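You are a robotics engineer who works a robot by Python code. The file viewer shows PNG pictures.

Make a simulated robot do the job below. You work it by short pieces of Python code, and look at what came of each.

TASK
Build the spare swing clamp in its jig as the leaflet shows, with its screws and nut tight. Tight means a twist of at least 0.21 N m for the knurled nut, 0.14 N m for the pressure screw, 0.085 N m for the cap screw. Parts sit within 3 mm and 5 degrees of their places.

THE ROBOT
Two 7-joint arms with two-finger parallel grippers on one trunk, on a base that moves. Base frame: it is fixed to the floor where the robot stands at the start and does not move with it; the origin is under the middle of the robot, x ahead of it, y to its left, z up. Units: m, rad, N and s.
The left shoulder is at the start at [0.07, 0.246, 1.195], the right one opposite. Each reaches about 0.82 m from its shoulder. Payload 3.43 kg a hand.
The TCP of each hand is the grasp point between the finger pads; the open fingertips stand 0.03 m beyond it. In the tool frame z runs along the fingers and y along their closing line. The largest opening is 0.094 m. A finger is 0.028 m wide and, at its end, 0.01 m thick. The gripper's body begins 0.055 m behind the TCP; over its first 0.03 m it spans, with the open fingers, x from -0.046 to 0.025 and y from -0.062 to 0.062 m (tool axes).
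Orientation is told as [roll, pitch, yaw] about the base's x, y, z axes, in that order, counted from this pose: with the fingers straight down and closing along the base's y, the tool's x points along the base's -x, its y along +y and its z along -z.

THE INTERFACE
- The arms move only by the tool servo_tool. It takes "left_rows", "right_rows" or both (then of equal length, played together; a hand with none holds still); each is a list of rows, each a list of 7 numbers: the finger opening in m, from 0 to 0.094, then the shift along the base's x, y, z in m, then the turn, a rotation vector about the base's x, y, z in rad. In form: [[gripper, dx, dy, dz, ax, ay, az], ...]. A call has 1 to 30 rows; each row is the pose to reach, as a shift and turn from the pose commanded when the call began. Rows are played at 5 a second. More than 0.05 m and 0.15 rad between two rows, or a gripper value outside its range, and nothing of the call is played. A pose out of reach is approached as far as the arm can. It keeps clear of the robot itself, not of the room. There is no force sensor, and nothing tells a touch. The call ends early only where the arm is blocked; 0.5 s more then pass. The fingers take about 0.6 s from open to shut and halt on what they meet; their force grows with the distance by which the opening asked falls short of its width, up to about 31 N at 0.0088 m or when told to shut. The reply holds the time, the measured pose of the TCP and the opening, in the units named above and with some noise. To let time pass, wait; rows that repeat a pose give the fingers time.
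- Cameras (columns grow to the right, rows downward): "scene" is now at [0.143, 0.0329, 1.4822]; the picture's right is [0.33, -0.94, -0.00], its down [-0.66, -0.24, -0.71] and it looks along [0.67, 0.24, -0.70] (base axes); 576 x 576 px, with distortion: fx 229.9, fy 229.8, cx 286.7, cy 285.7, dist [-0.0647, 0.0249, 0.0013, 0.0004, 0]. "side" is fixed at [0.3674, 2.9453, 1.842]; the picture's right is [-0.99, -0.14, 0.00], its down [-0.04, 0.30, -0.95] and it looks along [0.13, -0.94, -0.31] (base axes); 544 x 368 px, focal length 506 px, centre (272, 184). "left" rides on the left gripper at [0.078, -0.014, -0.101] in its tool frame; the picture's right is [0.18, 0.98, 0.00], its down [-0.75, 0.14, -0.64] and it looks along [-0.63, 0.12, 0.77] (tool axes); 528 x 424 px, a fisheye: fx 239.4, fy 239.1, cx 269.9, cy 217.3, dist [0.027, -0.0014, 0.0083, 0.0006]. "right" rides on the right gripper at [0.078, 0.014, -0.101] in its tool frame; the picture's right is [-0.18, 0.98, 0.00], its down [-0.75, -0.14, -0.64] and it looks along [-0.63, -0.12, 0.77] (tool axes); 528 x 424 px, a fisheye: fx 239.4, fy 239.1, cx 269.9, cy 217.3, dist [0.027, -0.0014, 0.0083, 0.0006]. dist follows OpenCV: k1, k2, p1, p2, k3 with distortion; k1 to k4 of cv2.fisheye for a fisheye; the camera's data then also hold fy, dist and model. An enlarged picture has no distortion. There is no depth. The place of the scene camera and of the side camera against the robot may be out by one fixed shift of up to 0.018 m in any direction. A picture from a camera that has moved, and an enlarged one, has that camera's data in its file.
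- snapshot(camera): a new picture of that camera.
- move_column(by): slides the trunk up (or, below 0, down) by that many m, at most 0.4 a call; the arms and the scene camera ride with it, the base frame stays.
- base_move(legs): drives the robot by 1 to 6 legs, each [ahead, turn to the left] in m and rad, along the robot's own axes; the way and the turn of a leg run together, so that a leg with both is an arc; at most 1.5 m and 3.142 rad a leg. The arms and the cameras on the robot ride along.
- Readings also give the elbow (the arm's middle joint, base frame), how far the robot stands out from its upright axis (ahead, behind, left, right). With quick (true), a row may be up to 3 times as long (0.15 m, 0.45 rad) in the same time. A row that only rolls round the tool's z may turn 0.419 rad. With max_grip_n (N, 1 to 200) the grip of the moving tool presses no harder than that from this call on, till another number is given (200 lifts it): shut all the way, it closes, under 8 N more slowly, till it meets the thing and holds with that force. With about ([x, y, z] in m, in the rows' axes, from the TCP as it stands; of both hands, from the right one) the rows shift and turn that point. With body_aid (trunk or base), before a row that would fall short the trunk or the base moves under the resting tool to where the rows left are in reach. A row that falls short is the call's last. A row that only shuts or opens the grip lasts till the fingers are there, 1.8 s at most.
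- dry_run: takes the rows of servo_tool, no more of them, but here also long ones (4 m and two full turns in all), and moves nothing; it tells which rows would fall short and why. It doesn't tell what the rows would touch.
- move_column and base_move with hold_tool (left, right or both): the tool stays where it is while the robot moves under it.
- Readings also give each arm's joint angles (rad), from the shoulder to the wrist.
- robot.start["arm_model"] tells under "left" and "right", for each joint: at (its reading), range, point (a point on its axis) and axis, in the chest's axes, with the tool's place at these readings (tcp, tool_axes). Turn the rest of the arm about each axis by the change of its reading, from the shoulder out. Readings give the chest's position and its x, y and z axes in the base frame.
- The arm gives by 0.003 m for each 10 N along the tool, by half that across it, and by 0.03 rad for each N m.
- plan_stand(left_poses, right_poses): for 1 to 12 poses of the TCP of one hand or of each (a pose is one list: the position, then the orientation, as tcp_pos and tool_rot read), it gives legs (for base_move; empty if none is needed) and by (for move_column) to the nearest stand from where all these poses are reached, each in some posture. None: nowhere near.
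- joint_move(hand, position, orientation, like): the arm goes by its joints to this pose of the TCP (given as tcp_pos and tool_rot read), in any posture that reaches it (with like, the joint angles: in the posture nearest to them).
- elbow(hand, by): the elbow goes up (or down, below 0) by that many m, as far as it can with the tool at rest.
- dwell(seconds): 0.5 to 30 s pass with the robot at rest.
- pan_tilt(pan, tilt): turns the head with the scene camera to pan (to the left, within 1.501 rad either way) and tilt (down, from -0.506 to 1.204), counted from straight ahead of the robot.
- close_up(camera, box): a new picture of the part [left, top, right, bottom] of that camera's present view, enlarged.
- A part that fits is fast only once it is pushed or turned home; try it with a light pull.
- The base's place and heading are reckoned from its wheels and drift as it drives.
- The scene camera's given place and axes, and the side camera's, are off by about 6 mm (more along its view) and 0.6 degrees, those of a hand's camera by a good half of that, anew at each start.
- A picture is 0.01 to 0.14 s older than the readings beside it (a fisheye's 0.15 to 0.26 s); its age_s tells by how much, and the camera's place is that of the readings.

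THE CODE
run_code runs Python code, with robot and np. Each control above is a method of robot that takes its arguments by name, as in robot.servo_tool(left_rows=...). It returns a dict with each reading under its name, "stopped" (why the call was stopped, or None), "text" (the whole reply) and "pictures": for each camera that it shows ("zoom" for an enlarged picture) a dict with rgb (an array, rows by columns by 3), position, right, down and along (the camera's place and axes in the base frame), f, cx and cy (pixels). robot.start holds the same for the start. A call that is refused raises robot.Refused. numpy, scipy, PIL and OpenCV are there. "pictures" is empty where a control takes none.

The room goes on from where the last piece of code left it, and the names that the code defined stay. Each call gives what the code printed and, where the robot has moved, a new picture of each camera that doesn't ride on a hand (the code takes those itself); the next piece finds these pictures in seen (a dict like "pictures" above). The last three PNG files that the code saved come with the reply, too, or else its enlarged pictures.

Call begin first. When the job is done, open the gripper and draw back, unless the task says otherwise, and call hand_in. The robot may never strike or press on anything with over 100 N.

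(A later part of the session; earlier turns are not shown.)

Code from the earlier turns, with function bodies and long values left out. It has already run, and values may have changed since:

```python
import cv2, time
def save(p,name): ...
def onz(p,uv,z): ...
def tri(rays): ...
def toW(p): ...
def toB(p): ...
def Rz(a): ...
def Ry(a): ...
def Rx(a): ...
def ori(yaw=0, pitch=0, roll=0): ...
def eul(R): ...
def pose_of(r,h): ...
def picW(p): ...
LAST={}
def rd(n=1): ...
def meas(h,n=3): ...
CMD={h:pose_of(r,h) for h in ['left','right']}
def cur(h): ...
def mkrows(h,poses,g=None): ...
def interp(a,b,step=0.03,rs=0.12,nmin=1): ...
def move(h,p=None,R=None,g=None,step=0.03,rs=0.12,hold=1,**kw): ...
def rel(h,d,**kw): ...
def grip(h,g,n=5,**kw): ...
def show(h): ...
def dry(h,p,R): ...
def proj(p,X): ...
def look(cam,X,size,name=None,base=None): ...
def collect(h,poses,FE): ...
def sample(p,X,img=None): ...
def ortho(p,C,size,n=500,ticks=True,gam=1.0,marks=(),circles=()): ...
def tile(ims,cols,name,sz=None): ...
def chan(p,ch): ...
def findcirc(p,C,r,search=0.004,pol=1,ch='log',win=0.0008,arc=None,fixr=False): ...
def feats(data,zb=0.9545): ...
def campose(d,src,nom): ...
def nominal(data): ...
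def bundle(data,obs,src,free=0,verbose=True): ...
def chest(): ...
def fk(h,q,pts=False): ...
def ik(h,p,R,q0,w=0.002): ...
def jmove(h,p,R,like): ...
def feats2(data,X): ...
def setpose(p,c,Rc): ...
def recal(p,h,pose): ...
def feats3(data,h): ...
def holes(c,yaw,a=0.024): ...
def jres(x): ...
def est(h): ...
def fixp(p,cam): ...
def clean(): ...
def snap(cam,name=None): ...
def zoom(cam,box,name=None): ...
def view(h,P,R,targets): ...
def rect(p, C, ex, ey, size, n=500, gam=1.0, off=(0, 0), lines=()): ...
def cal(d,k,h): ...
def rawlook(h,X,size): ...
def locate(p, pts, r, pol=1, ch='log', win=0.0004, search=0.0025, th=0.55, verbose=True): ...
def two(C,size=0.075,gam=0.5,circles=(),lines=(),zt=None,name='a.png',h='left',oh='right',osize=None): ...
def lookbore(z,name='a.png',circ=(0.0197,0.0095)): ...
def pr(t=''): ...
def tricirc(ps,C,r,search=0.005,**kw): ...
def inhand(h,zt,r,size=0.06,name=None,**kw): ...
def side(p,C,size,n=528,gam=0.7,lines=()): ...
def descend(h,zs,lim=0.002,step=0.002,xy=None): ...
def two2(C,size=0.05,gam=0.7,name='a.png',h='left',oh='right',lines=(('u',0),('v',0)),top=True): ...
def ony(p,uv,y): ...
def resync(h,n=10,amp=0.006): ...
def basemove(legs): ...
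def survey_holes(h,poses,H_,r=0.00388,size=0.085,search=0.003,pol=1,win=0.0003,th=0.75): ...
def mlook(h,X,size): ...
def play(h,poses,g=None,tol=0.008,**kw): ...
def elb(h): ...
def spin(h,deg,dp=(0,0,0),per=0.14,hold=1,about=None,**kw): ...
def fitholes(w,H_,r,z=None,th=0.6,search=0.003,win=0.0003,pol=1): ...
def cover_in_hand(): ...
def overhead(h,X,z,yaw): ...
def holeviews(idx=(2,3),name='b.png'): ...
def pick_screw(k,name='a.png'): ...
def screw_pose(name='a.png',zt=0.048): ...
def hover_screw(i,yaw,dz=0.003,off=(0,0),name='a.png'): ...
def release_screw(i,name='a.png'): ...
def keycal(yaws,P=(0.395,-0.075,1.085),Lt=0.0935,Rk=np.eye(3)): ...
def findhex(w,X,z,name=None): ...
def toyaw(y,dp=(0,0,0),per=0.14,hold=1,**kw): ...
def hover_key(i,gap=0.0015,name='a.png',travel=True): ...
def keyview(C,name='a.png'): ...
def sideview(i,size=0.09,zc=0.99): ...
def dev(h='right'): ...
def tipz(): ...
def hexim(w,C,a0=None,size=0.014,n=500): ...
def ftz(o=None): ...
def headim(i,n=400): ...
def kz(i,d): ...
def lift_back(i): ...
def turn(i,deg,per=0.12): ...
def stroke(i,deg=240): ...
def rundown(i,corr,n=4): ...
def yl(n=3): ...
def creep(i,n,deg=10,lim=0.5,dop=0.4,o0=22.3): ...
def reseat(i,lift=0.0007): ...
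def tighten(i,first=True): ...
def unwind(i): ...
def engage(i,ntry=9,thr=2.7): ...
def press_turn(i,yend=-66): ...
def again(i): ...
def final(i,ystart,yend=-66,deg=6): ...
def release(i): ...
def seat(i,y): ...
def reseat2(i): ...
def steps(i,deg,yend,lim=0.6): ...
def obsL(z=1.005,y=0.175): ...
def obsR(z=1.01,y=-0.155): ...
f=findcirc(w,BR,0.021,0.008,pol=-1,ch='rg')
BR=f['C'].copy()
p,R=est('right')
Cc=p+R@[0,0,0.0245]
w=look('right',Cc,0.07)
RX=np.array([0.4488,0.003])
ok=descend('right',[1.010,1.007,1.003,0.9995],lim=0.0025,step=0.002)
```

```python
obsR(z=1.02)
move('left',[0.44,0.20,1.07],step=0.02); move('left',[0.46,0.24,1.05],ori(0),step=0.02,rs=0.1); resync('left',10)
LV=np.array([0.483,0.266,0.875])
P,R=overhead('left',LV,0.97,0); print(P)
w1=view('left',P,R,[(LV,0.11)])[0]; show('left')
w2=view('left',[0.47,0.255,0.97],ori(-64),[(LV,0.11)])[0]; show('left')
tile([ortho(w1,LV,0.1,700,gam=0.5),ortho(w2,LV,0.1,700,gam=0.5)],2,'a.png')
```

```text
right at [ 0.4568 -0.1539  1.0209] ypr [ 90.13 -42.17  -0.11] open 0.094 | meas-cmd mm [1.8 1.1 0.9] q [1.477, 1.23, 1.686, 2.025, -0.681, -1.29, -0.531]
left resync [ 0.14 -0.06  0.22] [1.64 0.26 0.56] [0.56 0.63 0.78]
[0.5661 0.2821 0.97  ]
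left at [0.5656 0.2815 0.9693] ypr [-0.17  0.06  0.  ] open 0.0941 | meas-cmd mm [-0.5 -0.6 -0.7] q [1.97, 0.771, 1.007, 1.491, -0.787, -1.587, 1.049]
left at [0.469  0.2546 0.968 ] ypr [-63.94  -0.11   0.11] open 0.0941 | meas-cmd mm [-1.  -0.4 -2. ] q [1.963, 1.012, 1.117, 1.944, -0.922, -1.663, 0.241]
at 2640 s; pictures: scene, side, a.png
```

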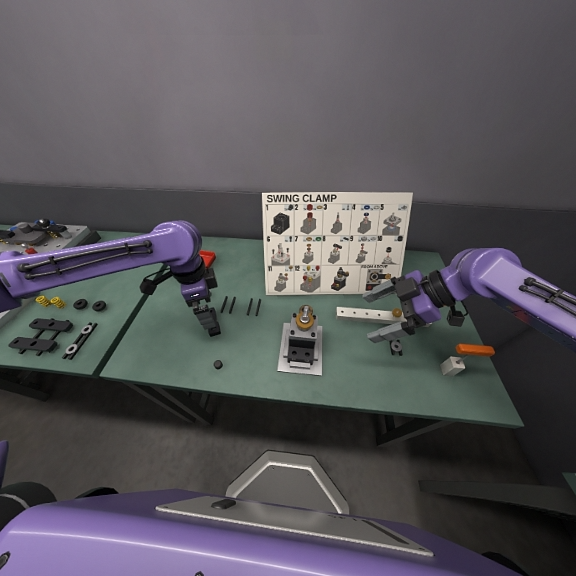

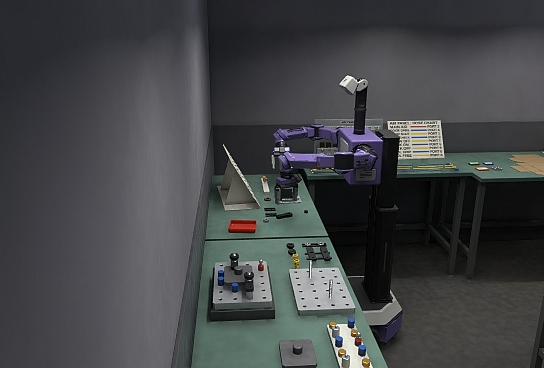

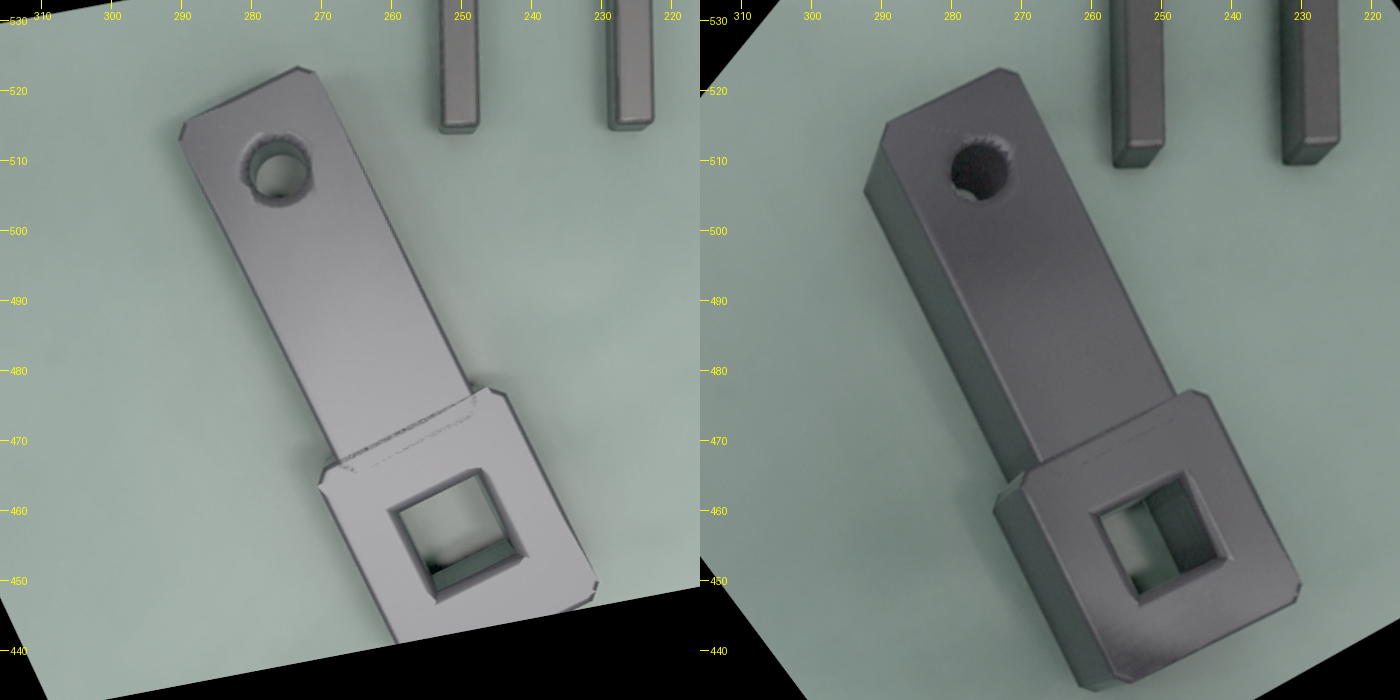

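```python
SQ=np.array([0.4568,0.2503,0.875])
move('left',[SQ[0],SQ[1],0.96],ori(26.1),g=0.048,step=0.02,rs=0.12)
move('left',[SQ[0],SQ[1],0.912],step=0.012); rd(); show('left')
w=look('left',SQ,0.08); im=ortho(w,SQ,0.06,528,gam=0.5,marks=[CMD['left'][0]])
descend('left',[0.895,0.8912],lim=0.003,step=0.004)
grip('left',0.0,6,max_grip_n=28); print(LAST['r']['left_opening'],dev('left'))
rel('left',(0,0,0.03),step=0.005); rd(); print(LAST['r']['left_opening'])
p,R=est('left'); Cc=p+R@[0,0,0.0162]; w=look('left',Cc,0.07)
tile([im,ortho(w,Cc,0.06,528,marks=[p],gam=0.5),w],3,'a.png')
```

```text
left at [0.4586 0.2499 0.9112] ypr [26.13  0.06  0.17] open 0.048 | meas-cmd mm [ 1.8 -0.4 -0.8] q [2.025, 0.942, 0.878, 1.976, -1.042, -1.403, 1.756]
z 895.0 dev [ 0.  -0.5 -0.4] [26.13  0.06  0.17]
z 891.2 dev [ 0.8 -1.3 -1.1] [26.13  0.06  0.17]
0.0295 (array([ 1. , -1.3, -1. ]), 0.08)
0.0295
at 2652 s; pictures: scene, side, a.png
```

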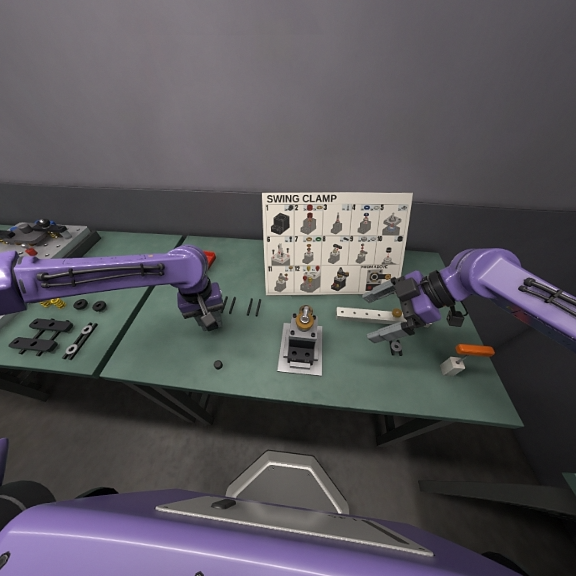

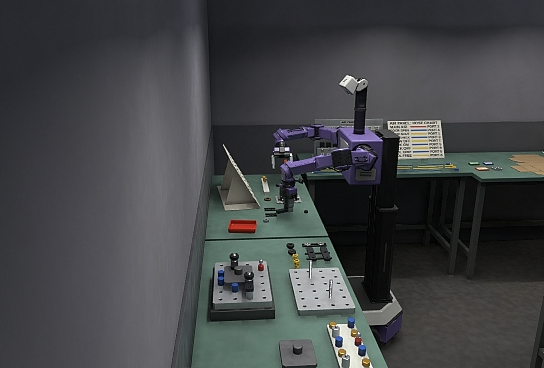

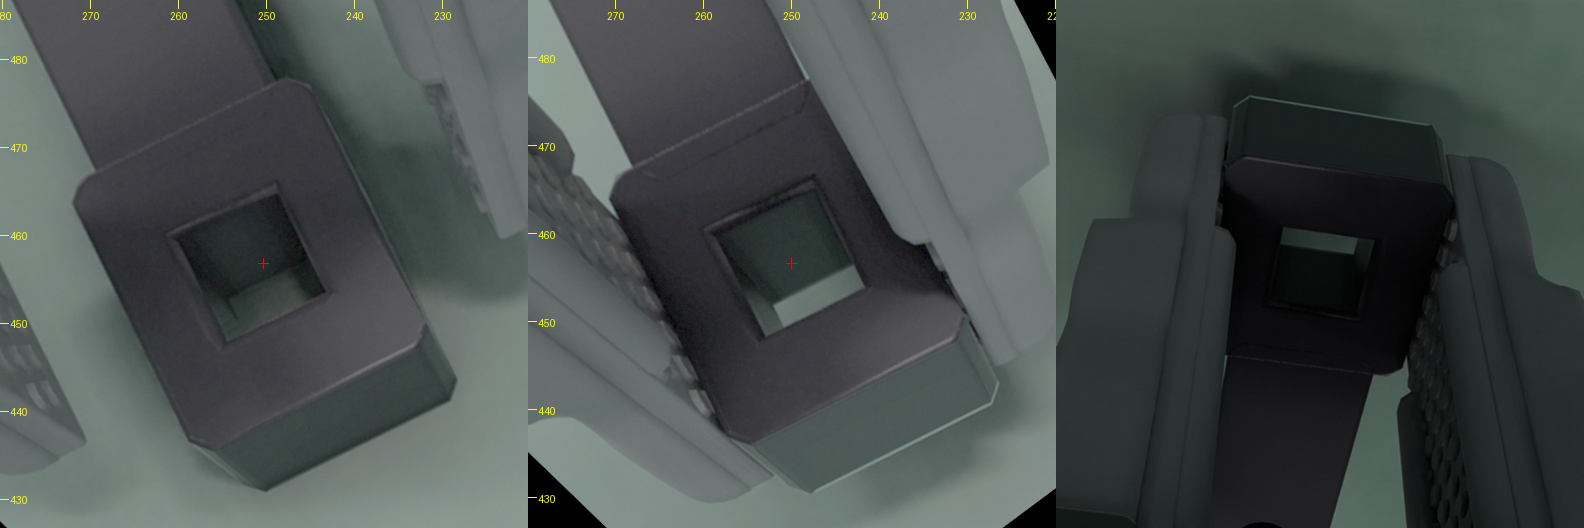

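```python
move('left',[0.45,0.22,1.075],step=0.02)
spin('left',-89.8-26.1,per=0.12); print(eul(CMD['left'][1]))
move('left',[RX[0],RX[1]+0.0006,1.075],step=0.02); move('left',[RX[0],RX[1]+0.0006,1.058],step=0.006); rd(); show('left')
def three(C,size,h,oh,gam=0.55,name='a.png'):
    C=np.array(C,float); w=look(h,C,size*1.2); o=look(oh,C,size*1.1); s=look('scene',C,size*1.3)
    tile([side(w,C,size,400,gam,lines=[('u',0)]),side(o,C,size,400,gam,lines=[('u',0),('v',C[2])]),ortho(w,C,size,400,gam=gam,marks=[C]),side(s,C,size,400,gam,lines=[('u',0)])],4,name); return w,o,s
w,o,s=three([RX[0],RX[1],1.0225],0.06,'left','right')
save(snap('right'),'b.png')
```

```text
[-89.8   0.    0. ]
left at [0.4471 0.0016 1.0575] ypr [-89.78   0.23  -0.06] open 0.0295 | meas-cmd mm [-1.7 -2.  -0.5] q [1.948, 0.316, 1.412, 1.672, -0.646, -1.819, 0.304]
at 2662 s; pictures: scene, side, a.png, b.png
```

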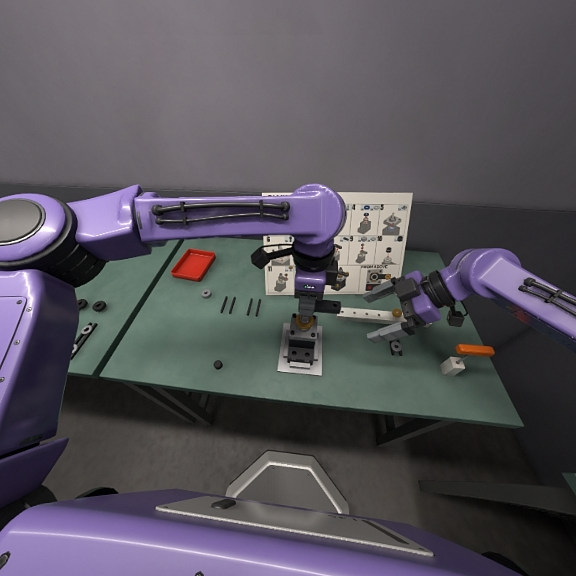

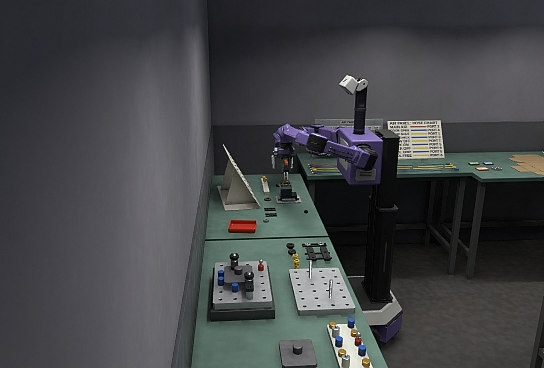

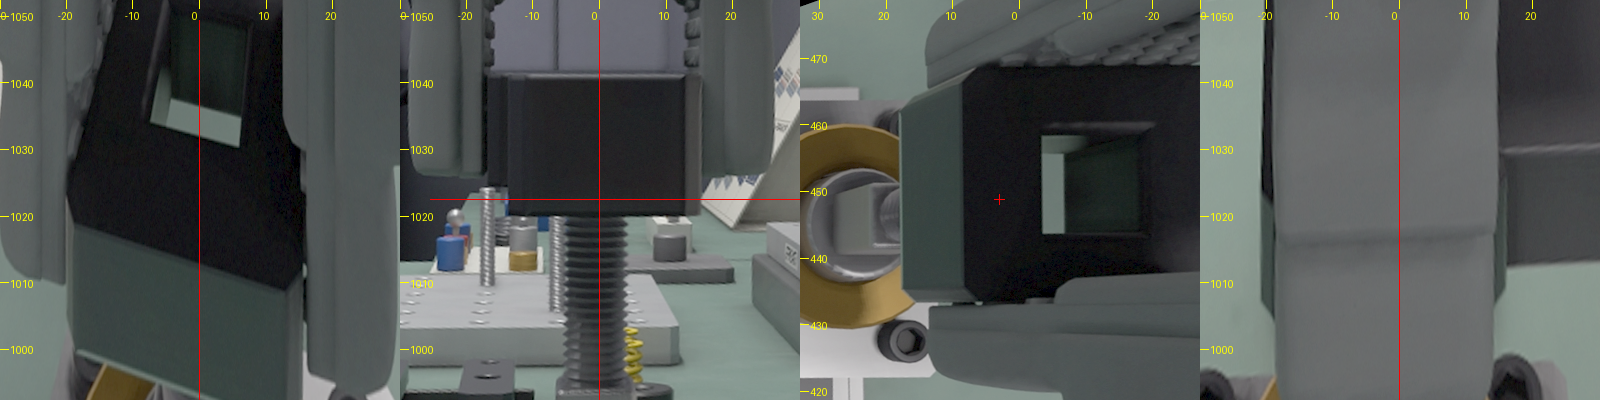

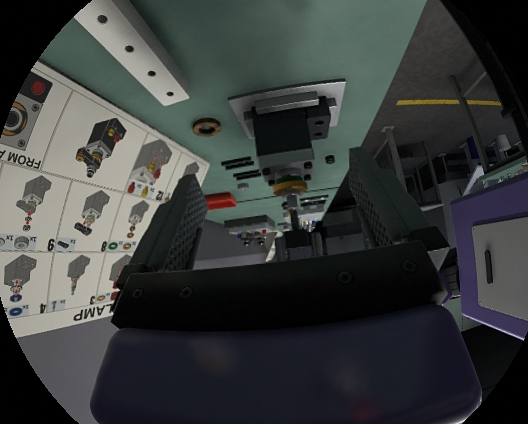

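```python
p,R=est('left'); b=snap('left')
C1=np.array([RX[0],RX[1],0.974]); w1=look('left',C1,0.07,base=b)
f=findcirc(w1,C1,0.0203,0.004,pol=0,ch='log',arc=(90,60),fixr=True); print('brass',f['C'],f['inl'])
C2=p+R@[0,0,0.0155]; w2=look('left',C2,0.05,base=b); print(p,C2)
tile([ortho(w1,C1,0.06,600,gam=0.6,marks=[C1],circles=[(C1,0.021),(C1,0.0203)]),ortho(w1,C1+[0,0,0.0065],0.06,600,gam=0.6,marks=[C1],circles=[(C1,0.011)]),ortho(w2,C2,0.04,600,gam=0.35,marks=[C2])],3,'a.png')
```

```text
brass [0.4495 0.0038 0.974 ] 1.0
[0.4485 0.0032 1.0579] [0.4484 0.0032 1.0424]
at 2662 s; pictures: a.png
```

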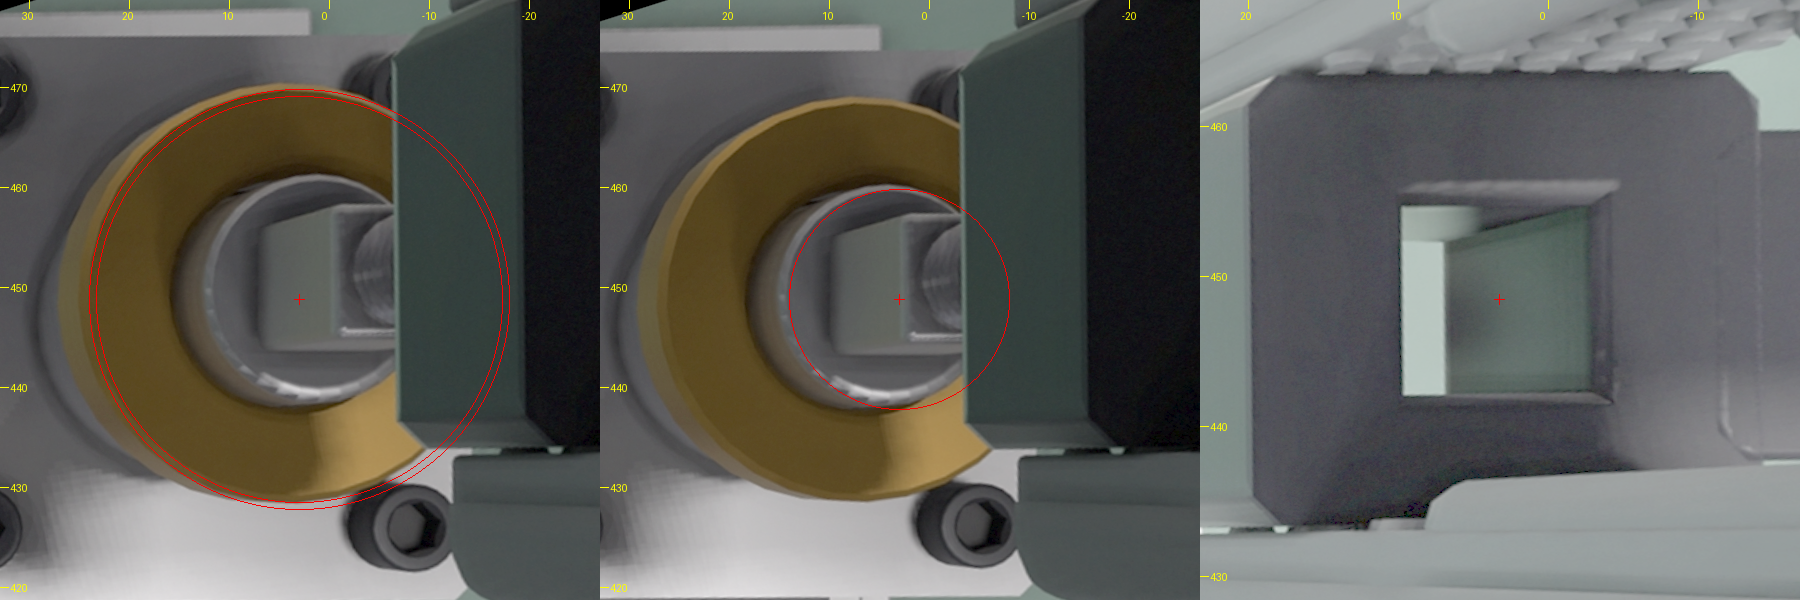

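```python
rel('left',(0.0008,0.0005,0),step=0.002)
ok=descend('left',[1.053,1.050,1.040,1.029],lim=0.0025,step=0.003); print(ok)
w,o,s=three([RX[0],RX[1],0.9955],0.06,'left','right',name='b.png')
if ok: ok=descend('left',[1.026,1.024,1.021,1.016],lim=0.0025,step=0.0015); print(ok)
w,o,s=three([RX[0],RX[1],0.9805],0.06,'left','right')
```

```text
z 1053.0 dev [-0.  -2.7 -0.2] [-89.78   0.23  -0.06]
z 1050.0 dev [-0.4 -0.2  1.3] [-89.78   0.23  -0.06]
z 1040.0 dev [ 1.  -1.  -0.2] [-89.78   0.23  -0.06]
z 1029.0 dev [-0.4 -0.4  0.7] [-89.78   0.23  -0.06]
True
z 1026.0 dev [ 1.1 -0.3  0. ] [-89.78   0.23  -0.06]
z 1024.0 dev [ 0.5 -1.4 -0.2] [-89.78   0.23  -0.17]
z 1021.0 dev [-0.1 -0.2  0.9] [-89.78   0.23  -0.06]
z 1016.0 dev [ 0.1 -1.7  2.3] [-89.78   0.23  -0.06]
True
at 2674 s; pictures: scene, side, b.png, a.png
```

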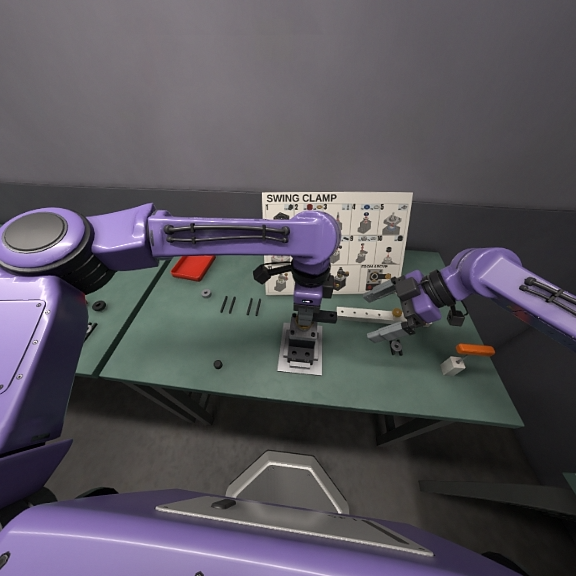

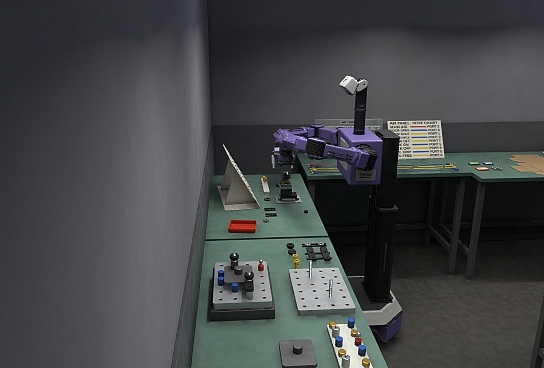

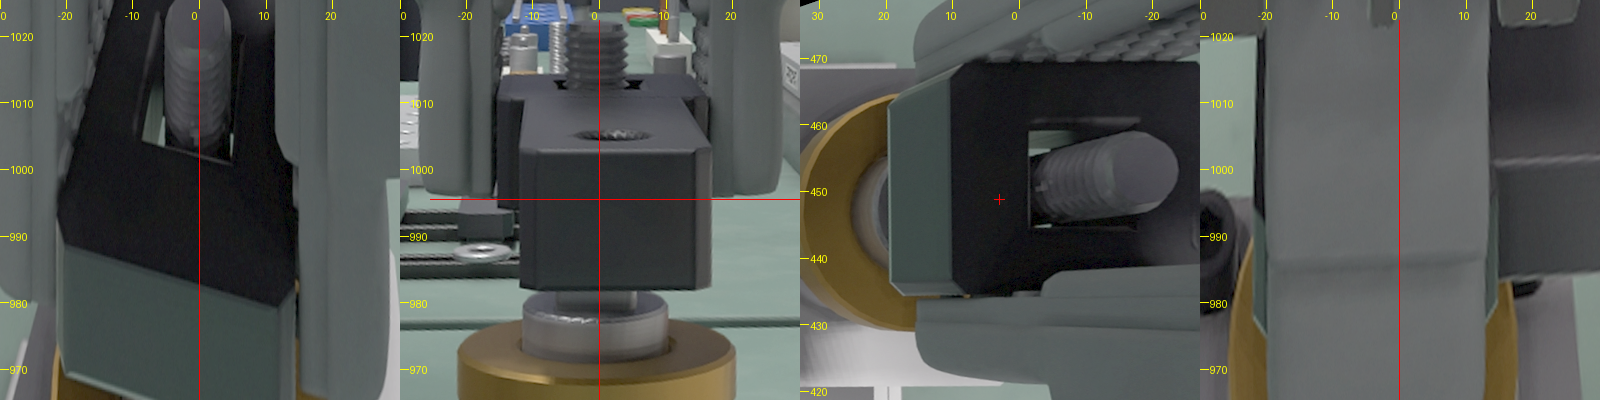

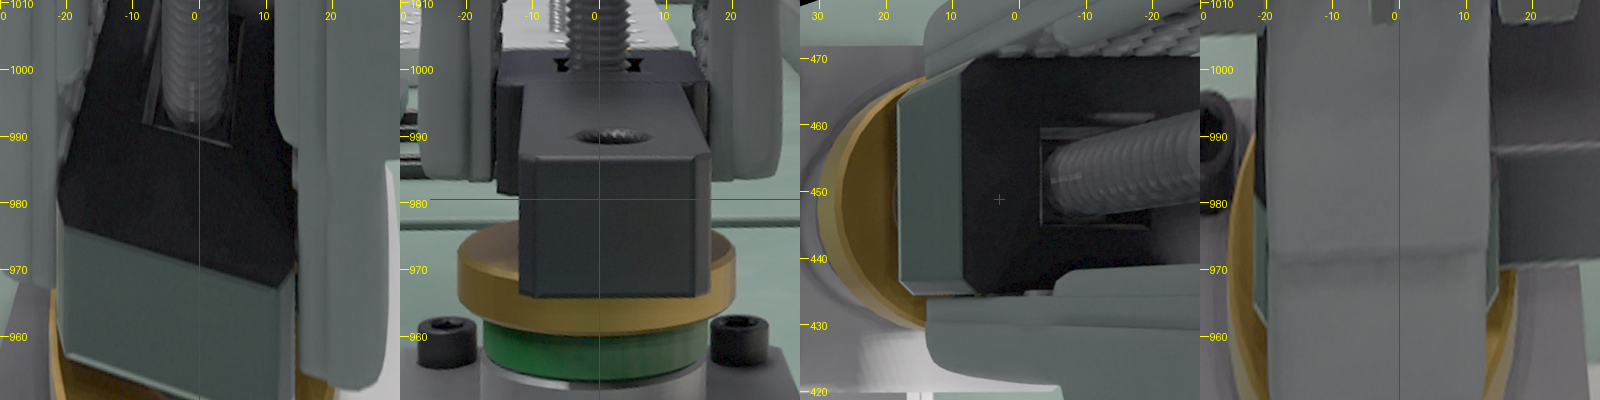

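```python
for z in [1.014,1.012,1.0105,1.009]:
    descend('left',[z],lim=0.004,step=0.0015)
    if dev('left')[0][2]>2.6 and z<1.013: break
grip('left',0.046,5); rd()
move('left',[CMD['left'][0][0],CMD['left'][0][1],1.08],step=0.012); rd()
w,o,s=three([RX[0],RX[1],0.9805],0.06,'left','right',name='b.png')
obsL(z=1.02)
o=look('left',[RX[0],RX[1],0.99],0.09); s=look('scene',[RX[0],RX[1]-0.02,0.99],0.14)
tile([side(o,[RX[0],RX[1],0.99],0.08,gam=0.55,lines=[('u',0),('v',0.9805),('v',0.9965)]),cv2.resize(s['rgb'],(528,528))],2,'a.png')
```

```text
z 1014.0 dev [ 0.6 -2.2  0.9] [-89.78   0.23  -0.17]
z 1012.0 dev [-0.3 -0.4  0.1] [-89.78   0.23  -0.06]
z 1010.5 dev [-1.  -0.9  2.4] [-89.78   0.23  -0.06]
z 1009.0 dev [-1.2 -0.8  3.8] [-89.78   0.34  -0.  ]
left at [0.4391 0.175  1.0214] ypr [-89.95 -41.77  -0.06] open 0.0938 | meas-cmd mm [-0.9  0.   1.4] q [1.616, 1.246, 1.534, 2.051, -0.639, -1.271, -0.574]
at 2688 s; pictures: scene, side, b.png, a.png
```

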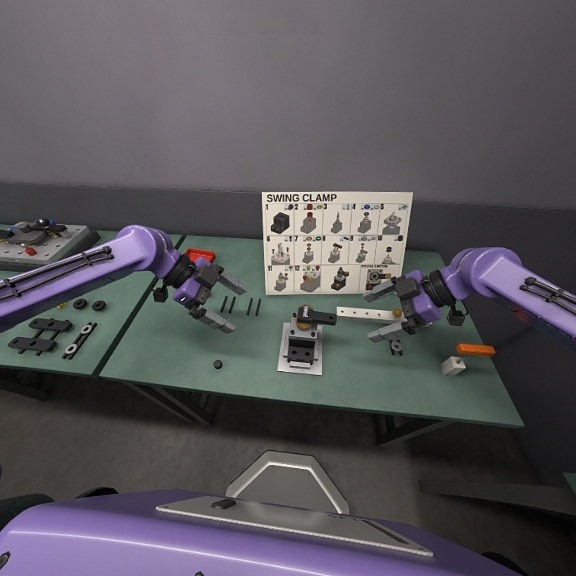

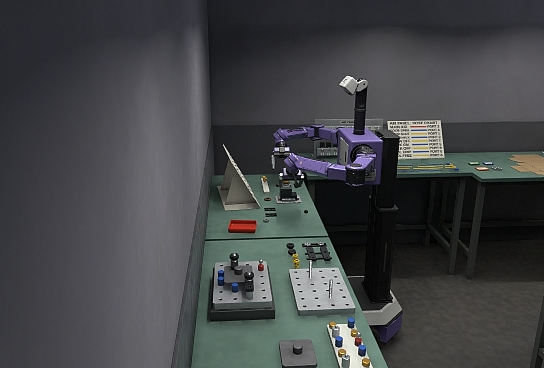

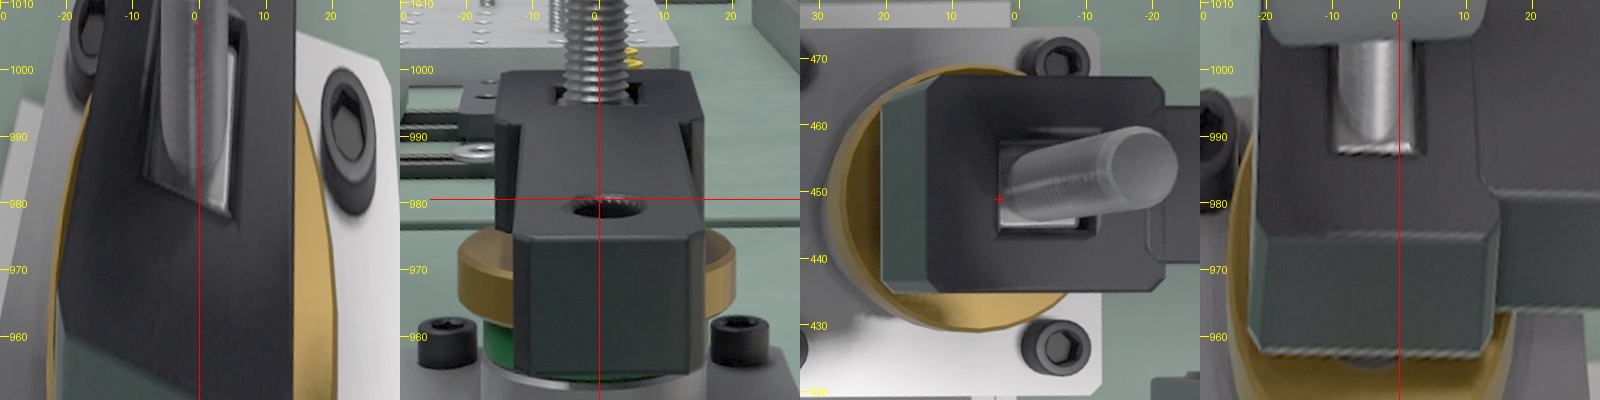

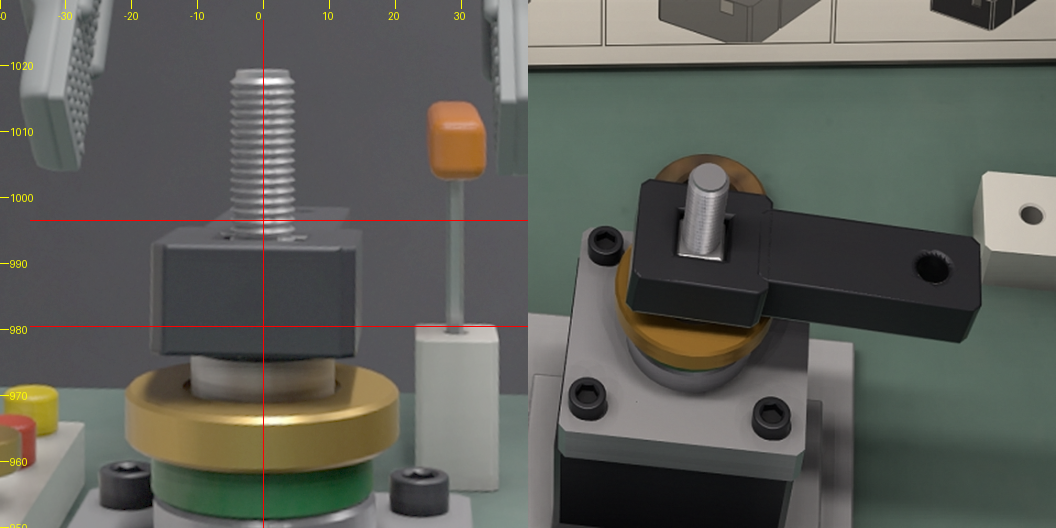

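```python
move('right',[0.45,-0.20,1.08],step=0.02); move('right',[0.47,-0.22,1.06],ori(0),step=0.02,rs=0.1); resync('right',8)
SW=np.array([0.462,-0.254,0.868])
P,R=overhead('right',SW,0.97,0); print(P)
w1=view('right',P,R,[(SW,0.08)])[0]; show('right')
w2=view('right',[0.465,-0.245,0.95],ori(0),[(SW,0.08)])[0]; show('right')
tile([ortho(w1,SW,0.07,600,gam=0.7),ortho(w2,SW,0.07,600,gam=0.7)],2,'a.png')
```

```text
right resync [0.21 0.42 0.19] [-1.43 -1.39  0.79] [0.94 0.63 0.98]
[ 0.5373 -0.2656  0.97  ]
right at [ 0.5362 -0.2656  0.97  ] ypr [ 0.06 -0.23 -0.11] open 0.094 | meas-cmd mm [-1.1  0.   0. ] q [1.677, 0.974, 1.438, 1.681, -0.939, -1.838, 1.299]
right at [ 0.4654 -0.2458  0.9499] ypr [ 0.11 -0.23 -0.11] open 0.094 | meas-cmd mm [ 0.4 -0.8 -0.1] q [1.705, 1.11, 1.365, 1.995, -1.007, -1.77, 1.442]
at 2704 s; pictures: scene, side, a.png
```

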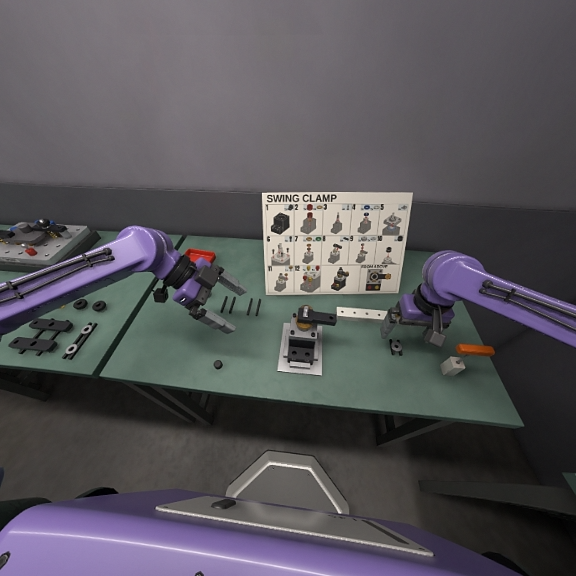

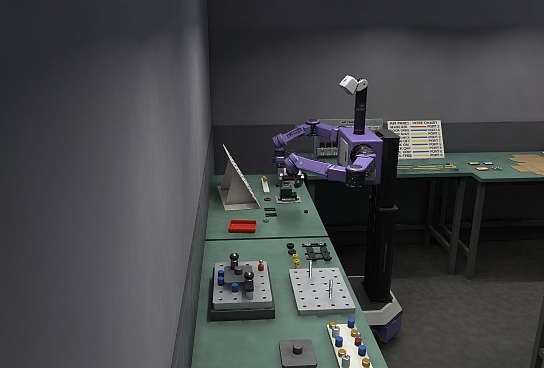

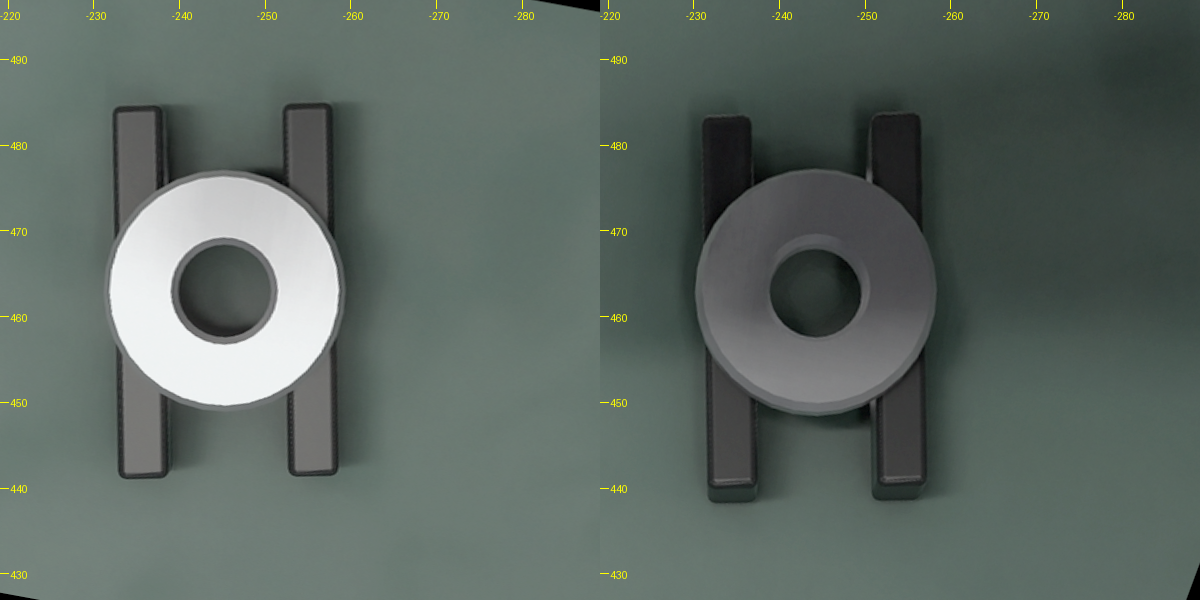

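```python
f=findcirc(w1,[0.463,-0.245,0.868],0.0133,0.002,pol=-1); print(f['C'],f['r'])
SW=np.array([0.463,-0.2448,0.868])
move('right',[SW[0],SW[1],0.91],ori(0),g=0.042,step=0.01)
descend('right',[0.897,0.8932],lim=0.003,step=0.004)
w=look('right',SW,0.06); im=ortho(w,SW,0.05,528,marks=[CMD['right'][0]],gam=0.6)
grip('right',0.0,6,max_grip_n=12); print(LAST['r']['right_opening'])
rel('right',(0,0,0.03),step=0.005); rd(); print(LAST['r']['right_opening'])
p,R=est('right'); Cc=p+R@[0,0,0.0252]; w=look('right',Cc,0.06)
tile([im,ortho(w,Cc,0.05,528,marks=[p],gam=0.6),w],3,'a.png')
```

```text
[ 0.4631 -0.2452  0.868 ] 0.013340352858050662
z 897.0 dev [ 0.1  1.  -0.1] [ 0.06  0.11 -0.23]
z 893.2 dev [-1.1  1.4  0.5] [ 0.06  0.11 -0.23]
0.0272
0.0272
at 2713 s; pictures: scene, side, a.png
```

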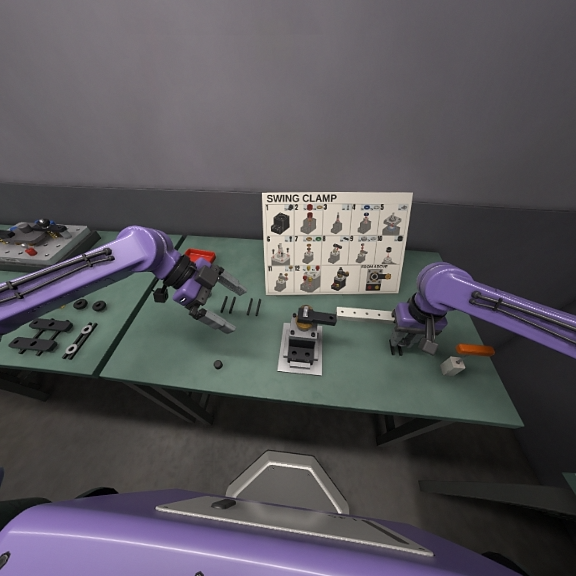

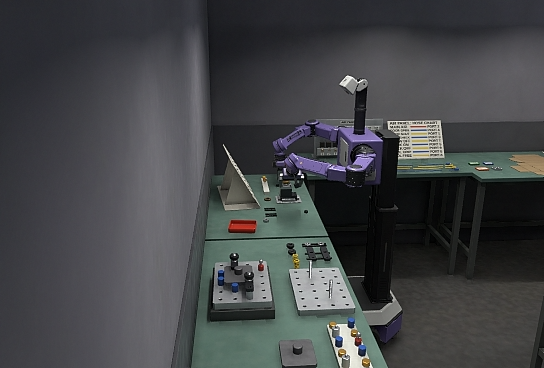

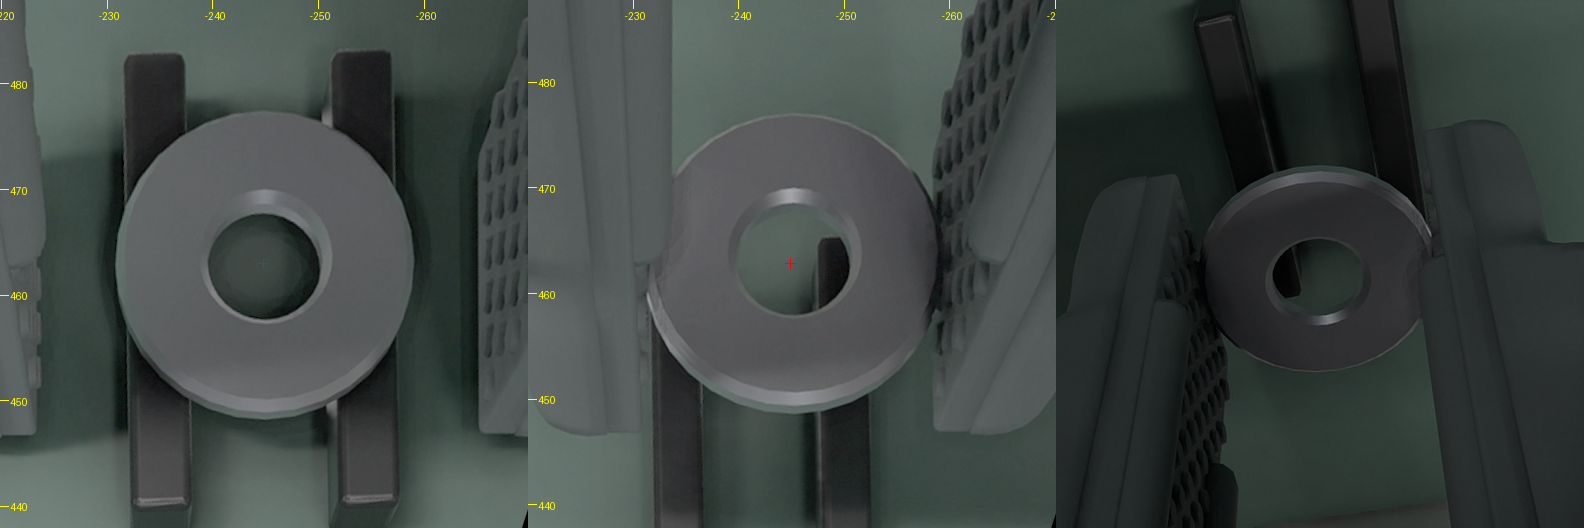

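```python
move('right',[SW[0],SW[1],1.075],step=0.02)
RX=np.array([0.4492,0.0033])
move('right',[RX[0]-0.0007,RX[1]+0.0003,1.075],step=0.02); move('right',[RX[0]-0.0007,RX[1]+0.0003,1.053],step=0.006); rd(); show('right')
w,o=two2([RX[0],RX[1],1.0225],0.04,gam=0.55,h='right',oh='left')
```

```text
right at [0.4475 0.0038 1.0519] ypr [ 0.06  0.11 -0.23] open 0.0272 | meas-cmd mm [-1.   0.2 -1.1] q [1.936, 0.363, 1.415, 1.712, -0.663, -1.822, 1.899]
at 2721 s; pictures: scene, side, a.png
```

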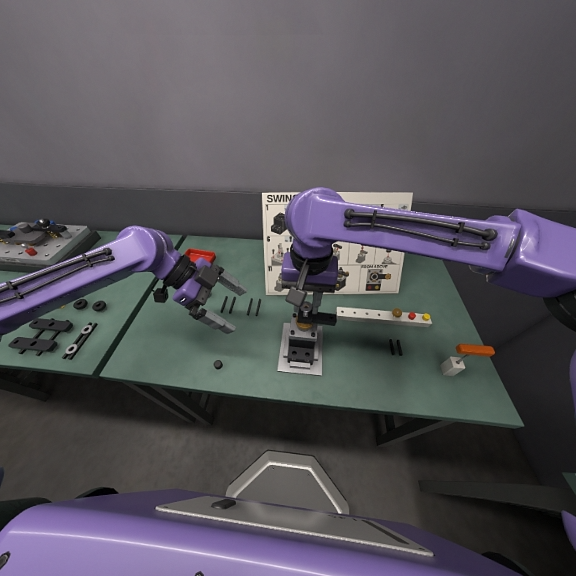

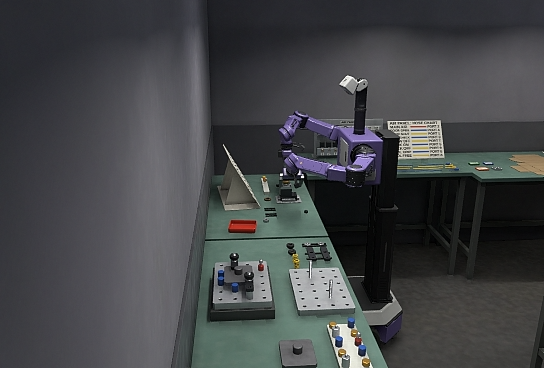

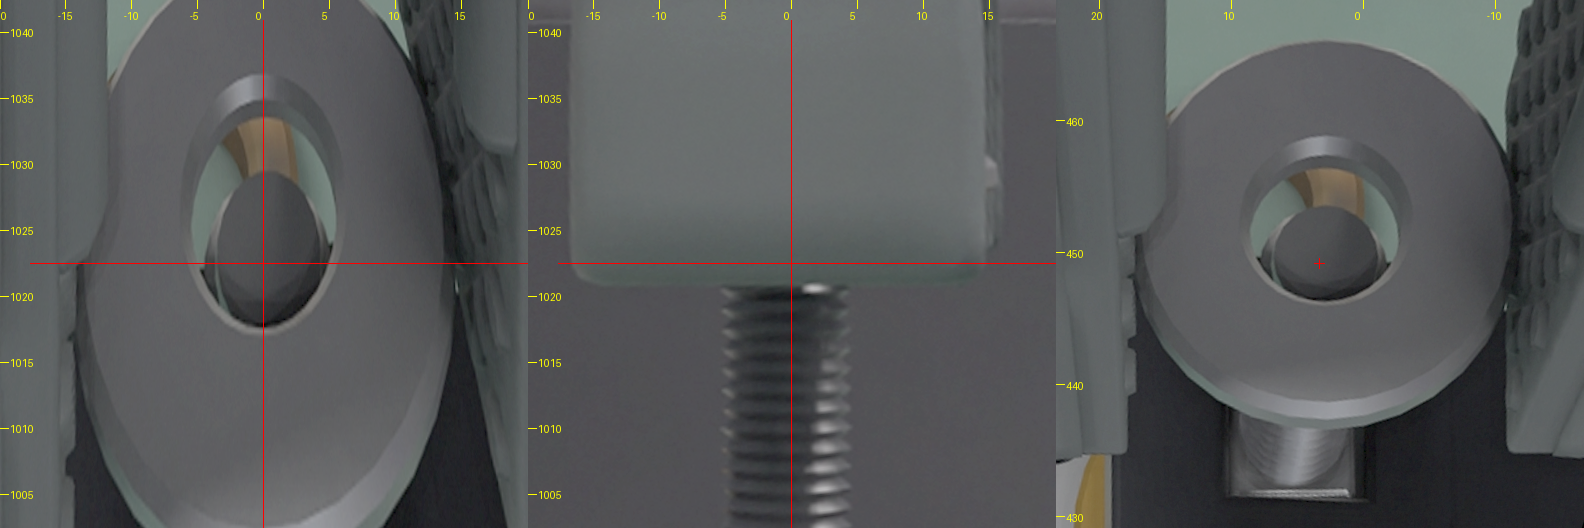

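```python
rel('right',(0.0002,-0.0001,0),step=0.002)
ok=descend('right',[1.049,1.046,1.040,1.032,1.028],lim=0.003,step=0.002); print(ok)
w,o=two2([RX[0],RX[1],1.002],0.05,gam=0.55,h='right',oh='left',name='b.png')
```

```text
z 1049.0 dev [-0.5  0.3  0.3] [ 0.06  0.11 -0.23]
z 1046.0 dev [ 1.3 -0.9  0.5] [ 0.06  0.11 -0.23]
z 1040.0 dev [0.4 0.6 0.3] [ 0.06  0.11 -0.23]
z 1032.0 dev [ 0.4  0.1 -1.5] [ 0.06  0.11 -0.23]
z 1028.0 dev [-0.4 -0.1  0.3] [ 0.06  0.   -0.11]
True
at 2728 s; pictures: scene, side, b.png
```

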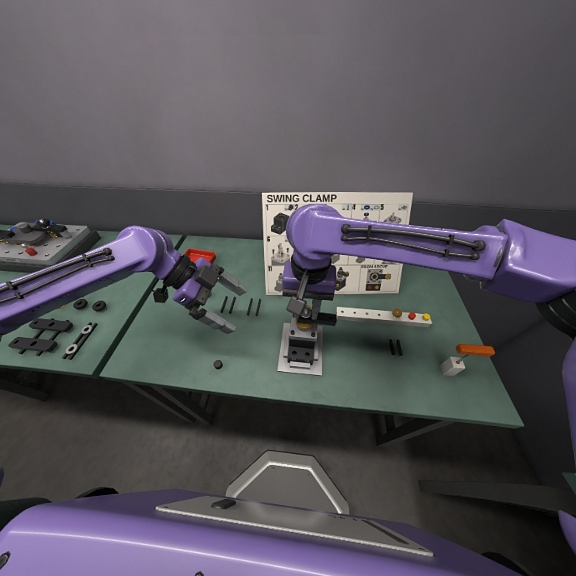

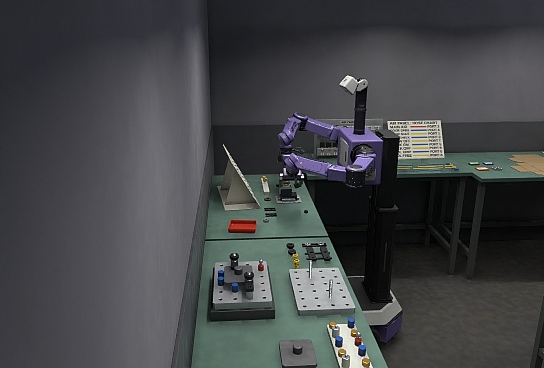

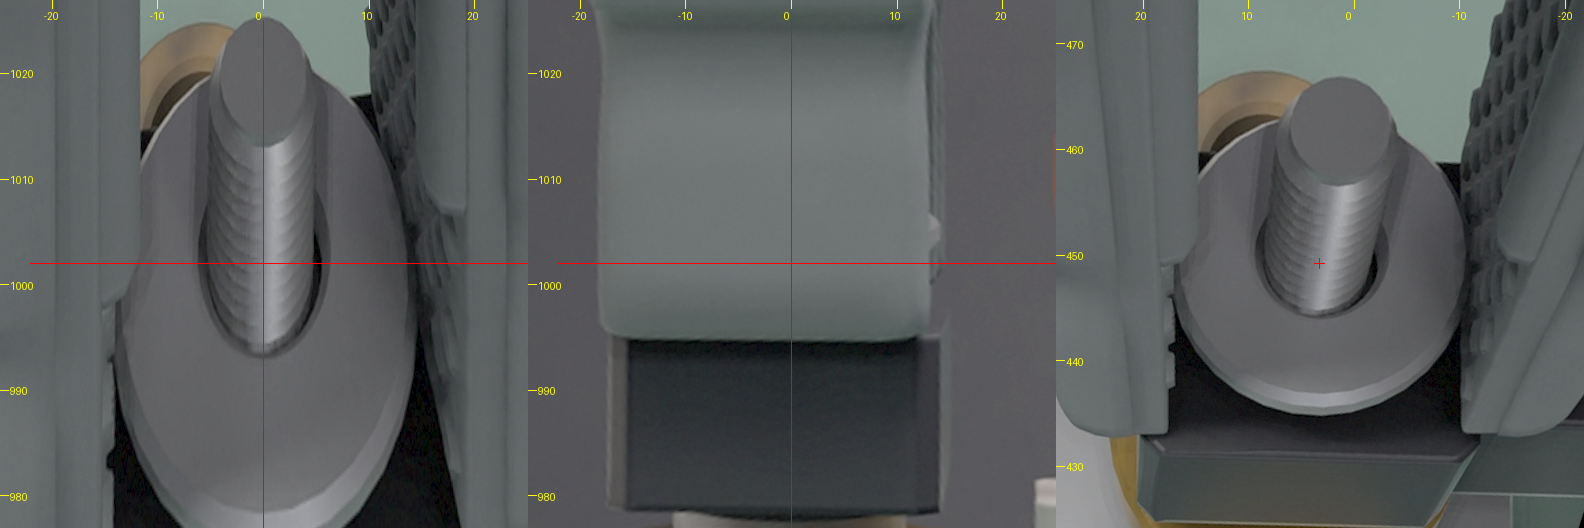

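```python
grip('right',0.042,5); rd()
move('right',[CMD['right'][0][0],CMD['right'][0][1],1.08],step=0.012); rd()
w,o,s=three([RX[0],RX[1],0.9965],0.06,'right','left')
```

```text
at 2732 s; pictures: scene, side, a.png
```

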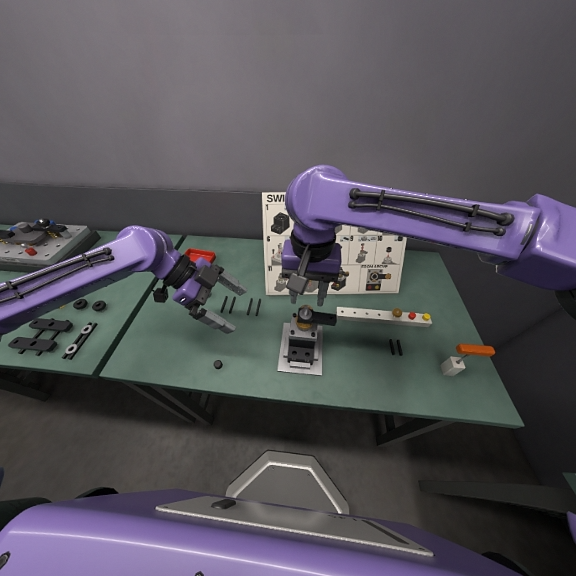

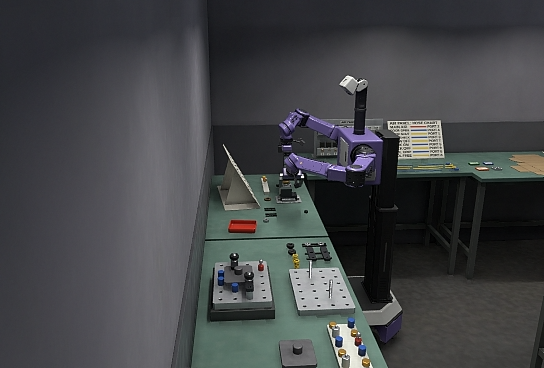

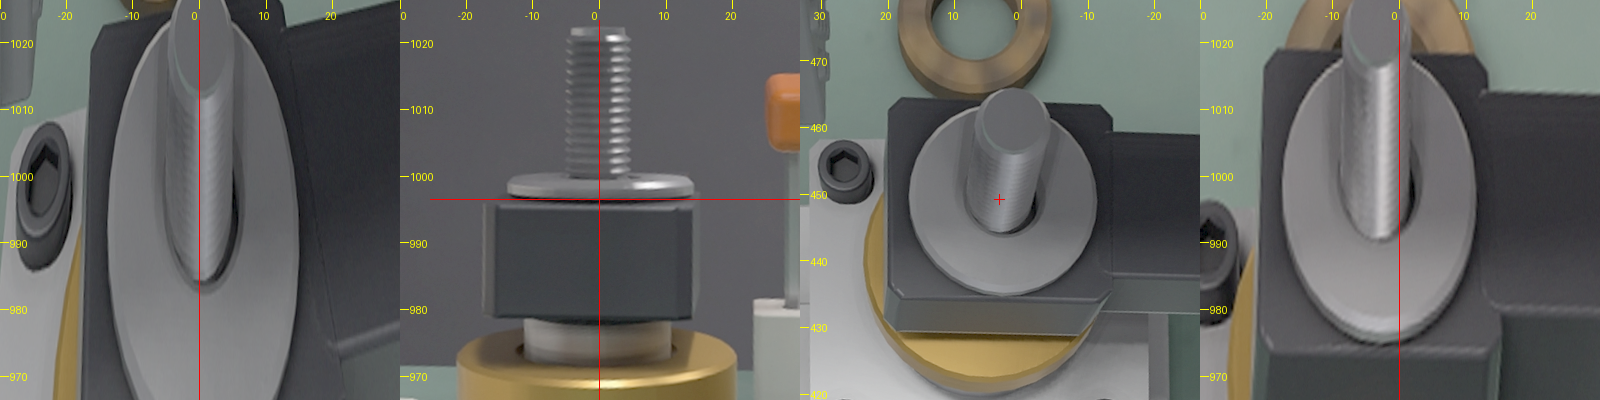

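```python
obsR(z=1.025,y=-0.16)
move('left',[0.44,0.20,1.07],step=0.02); move('left',[0.50,0.28,1.05],ori(0),step=0.02,rs=0.1); resync('left',8)
NT=np.array([0.58,0.315,0.872])
P,R=overhead('left',NT,0.97,-90); print(P)
move('left',[0.55,0.26,1.03],ori(-60),step=0.02,rs=0.12)
w1=view('left',P,R,[(NT,0.12)])[0]; show('left')
tile([ortho(w1,NT,0.1,528,gam=0.7),cv2.resize(snap('left')['rgb'],(658,528))],2,'a.png')
```

```text
right at [ 0.4545 -0.1612  1.0248] ypr [ 89.84 -42.     0.11] open 0.094 | meas-cmd mm [-0.5 -1.2 -0.2] q [1.278, 1.23, 1.915, 2.026, -0.702, -1.37, -0.475]
left resync [-0.8  -0.65  0.86] [-1.94 -0.79  1.67] [0.54 0.65 0.61]
[0.5961 0.2319 0.97  ]
left at [0.5965 0.2318 0.9703] ypr [-90.13   0.17  -0.23] open 0.0938 | meas-cmd mm [ 0.4 -0.1  0.3] q [1.571, 0.66, 1.566, 1.316, -0.956, -1.906, -0.321]
at 2755 s; pictures: scene, side, a.png
```

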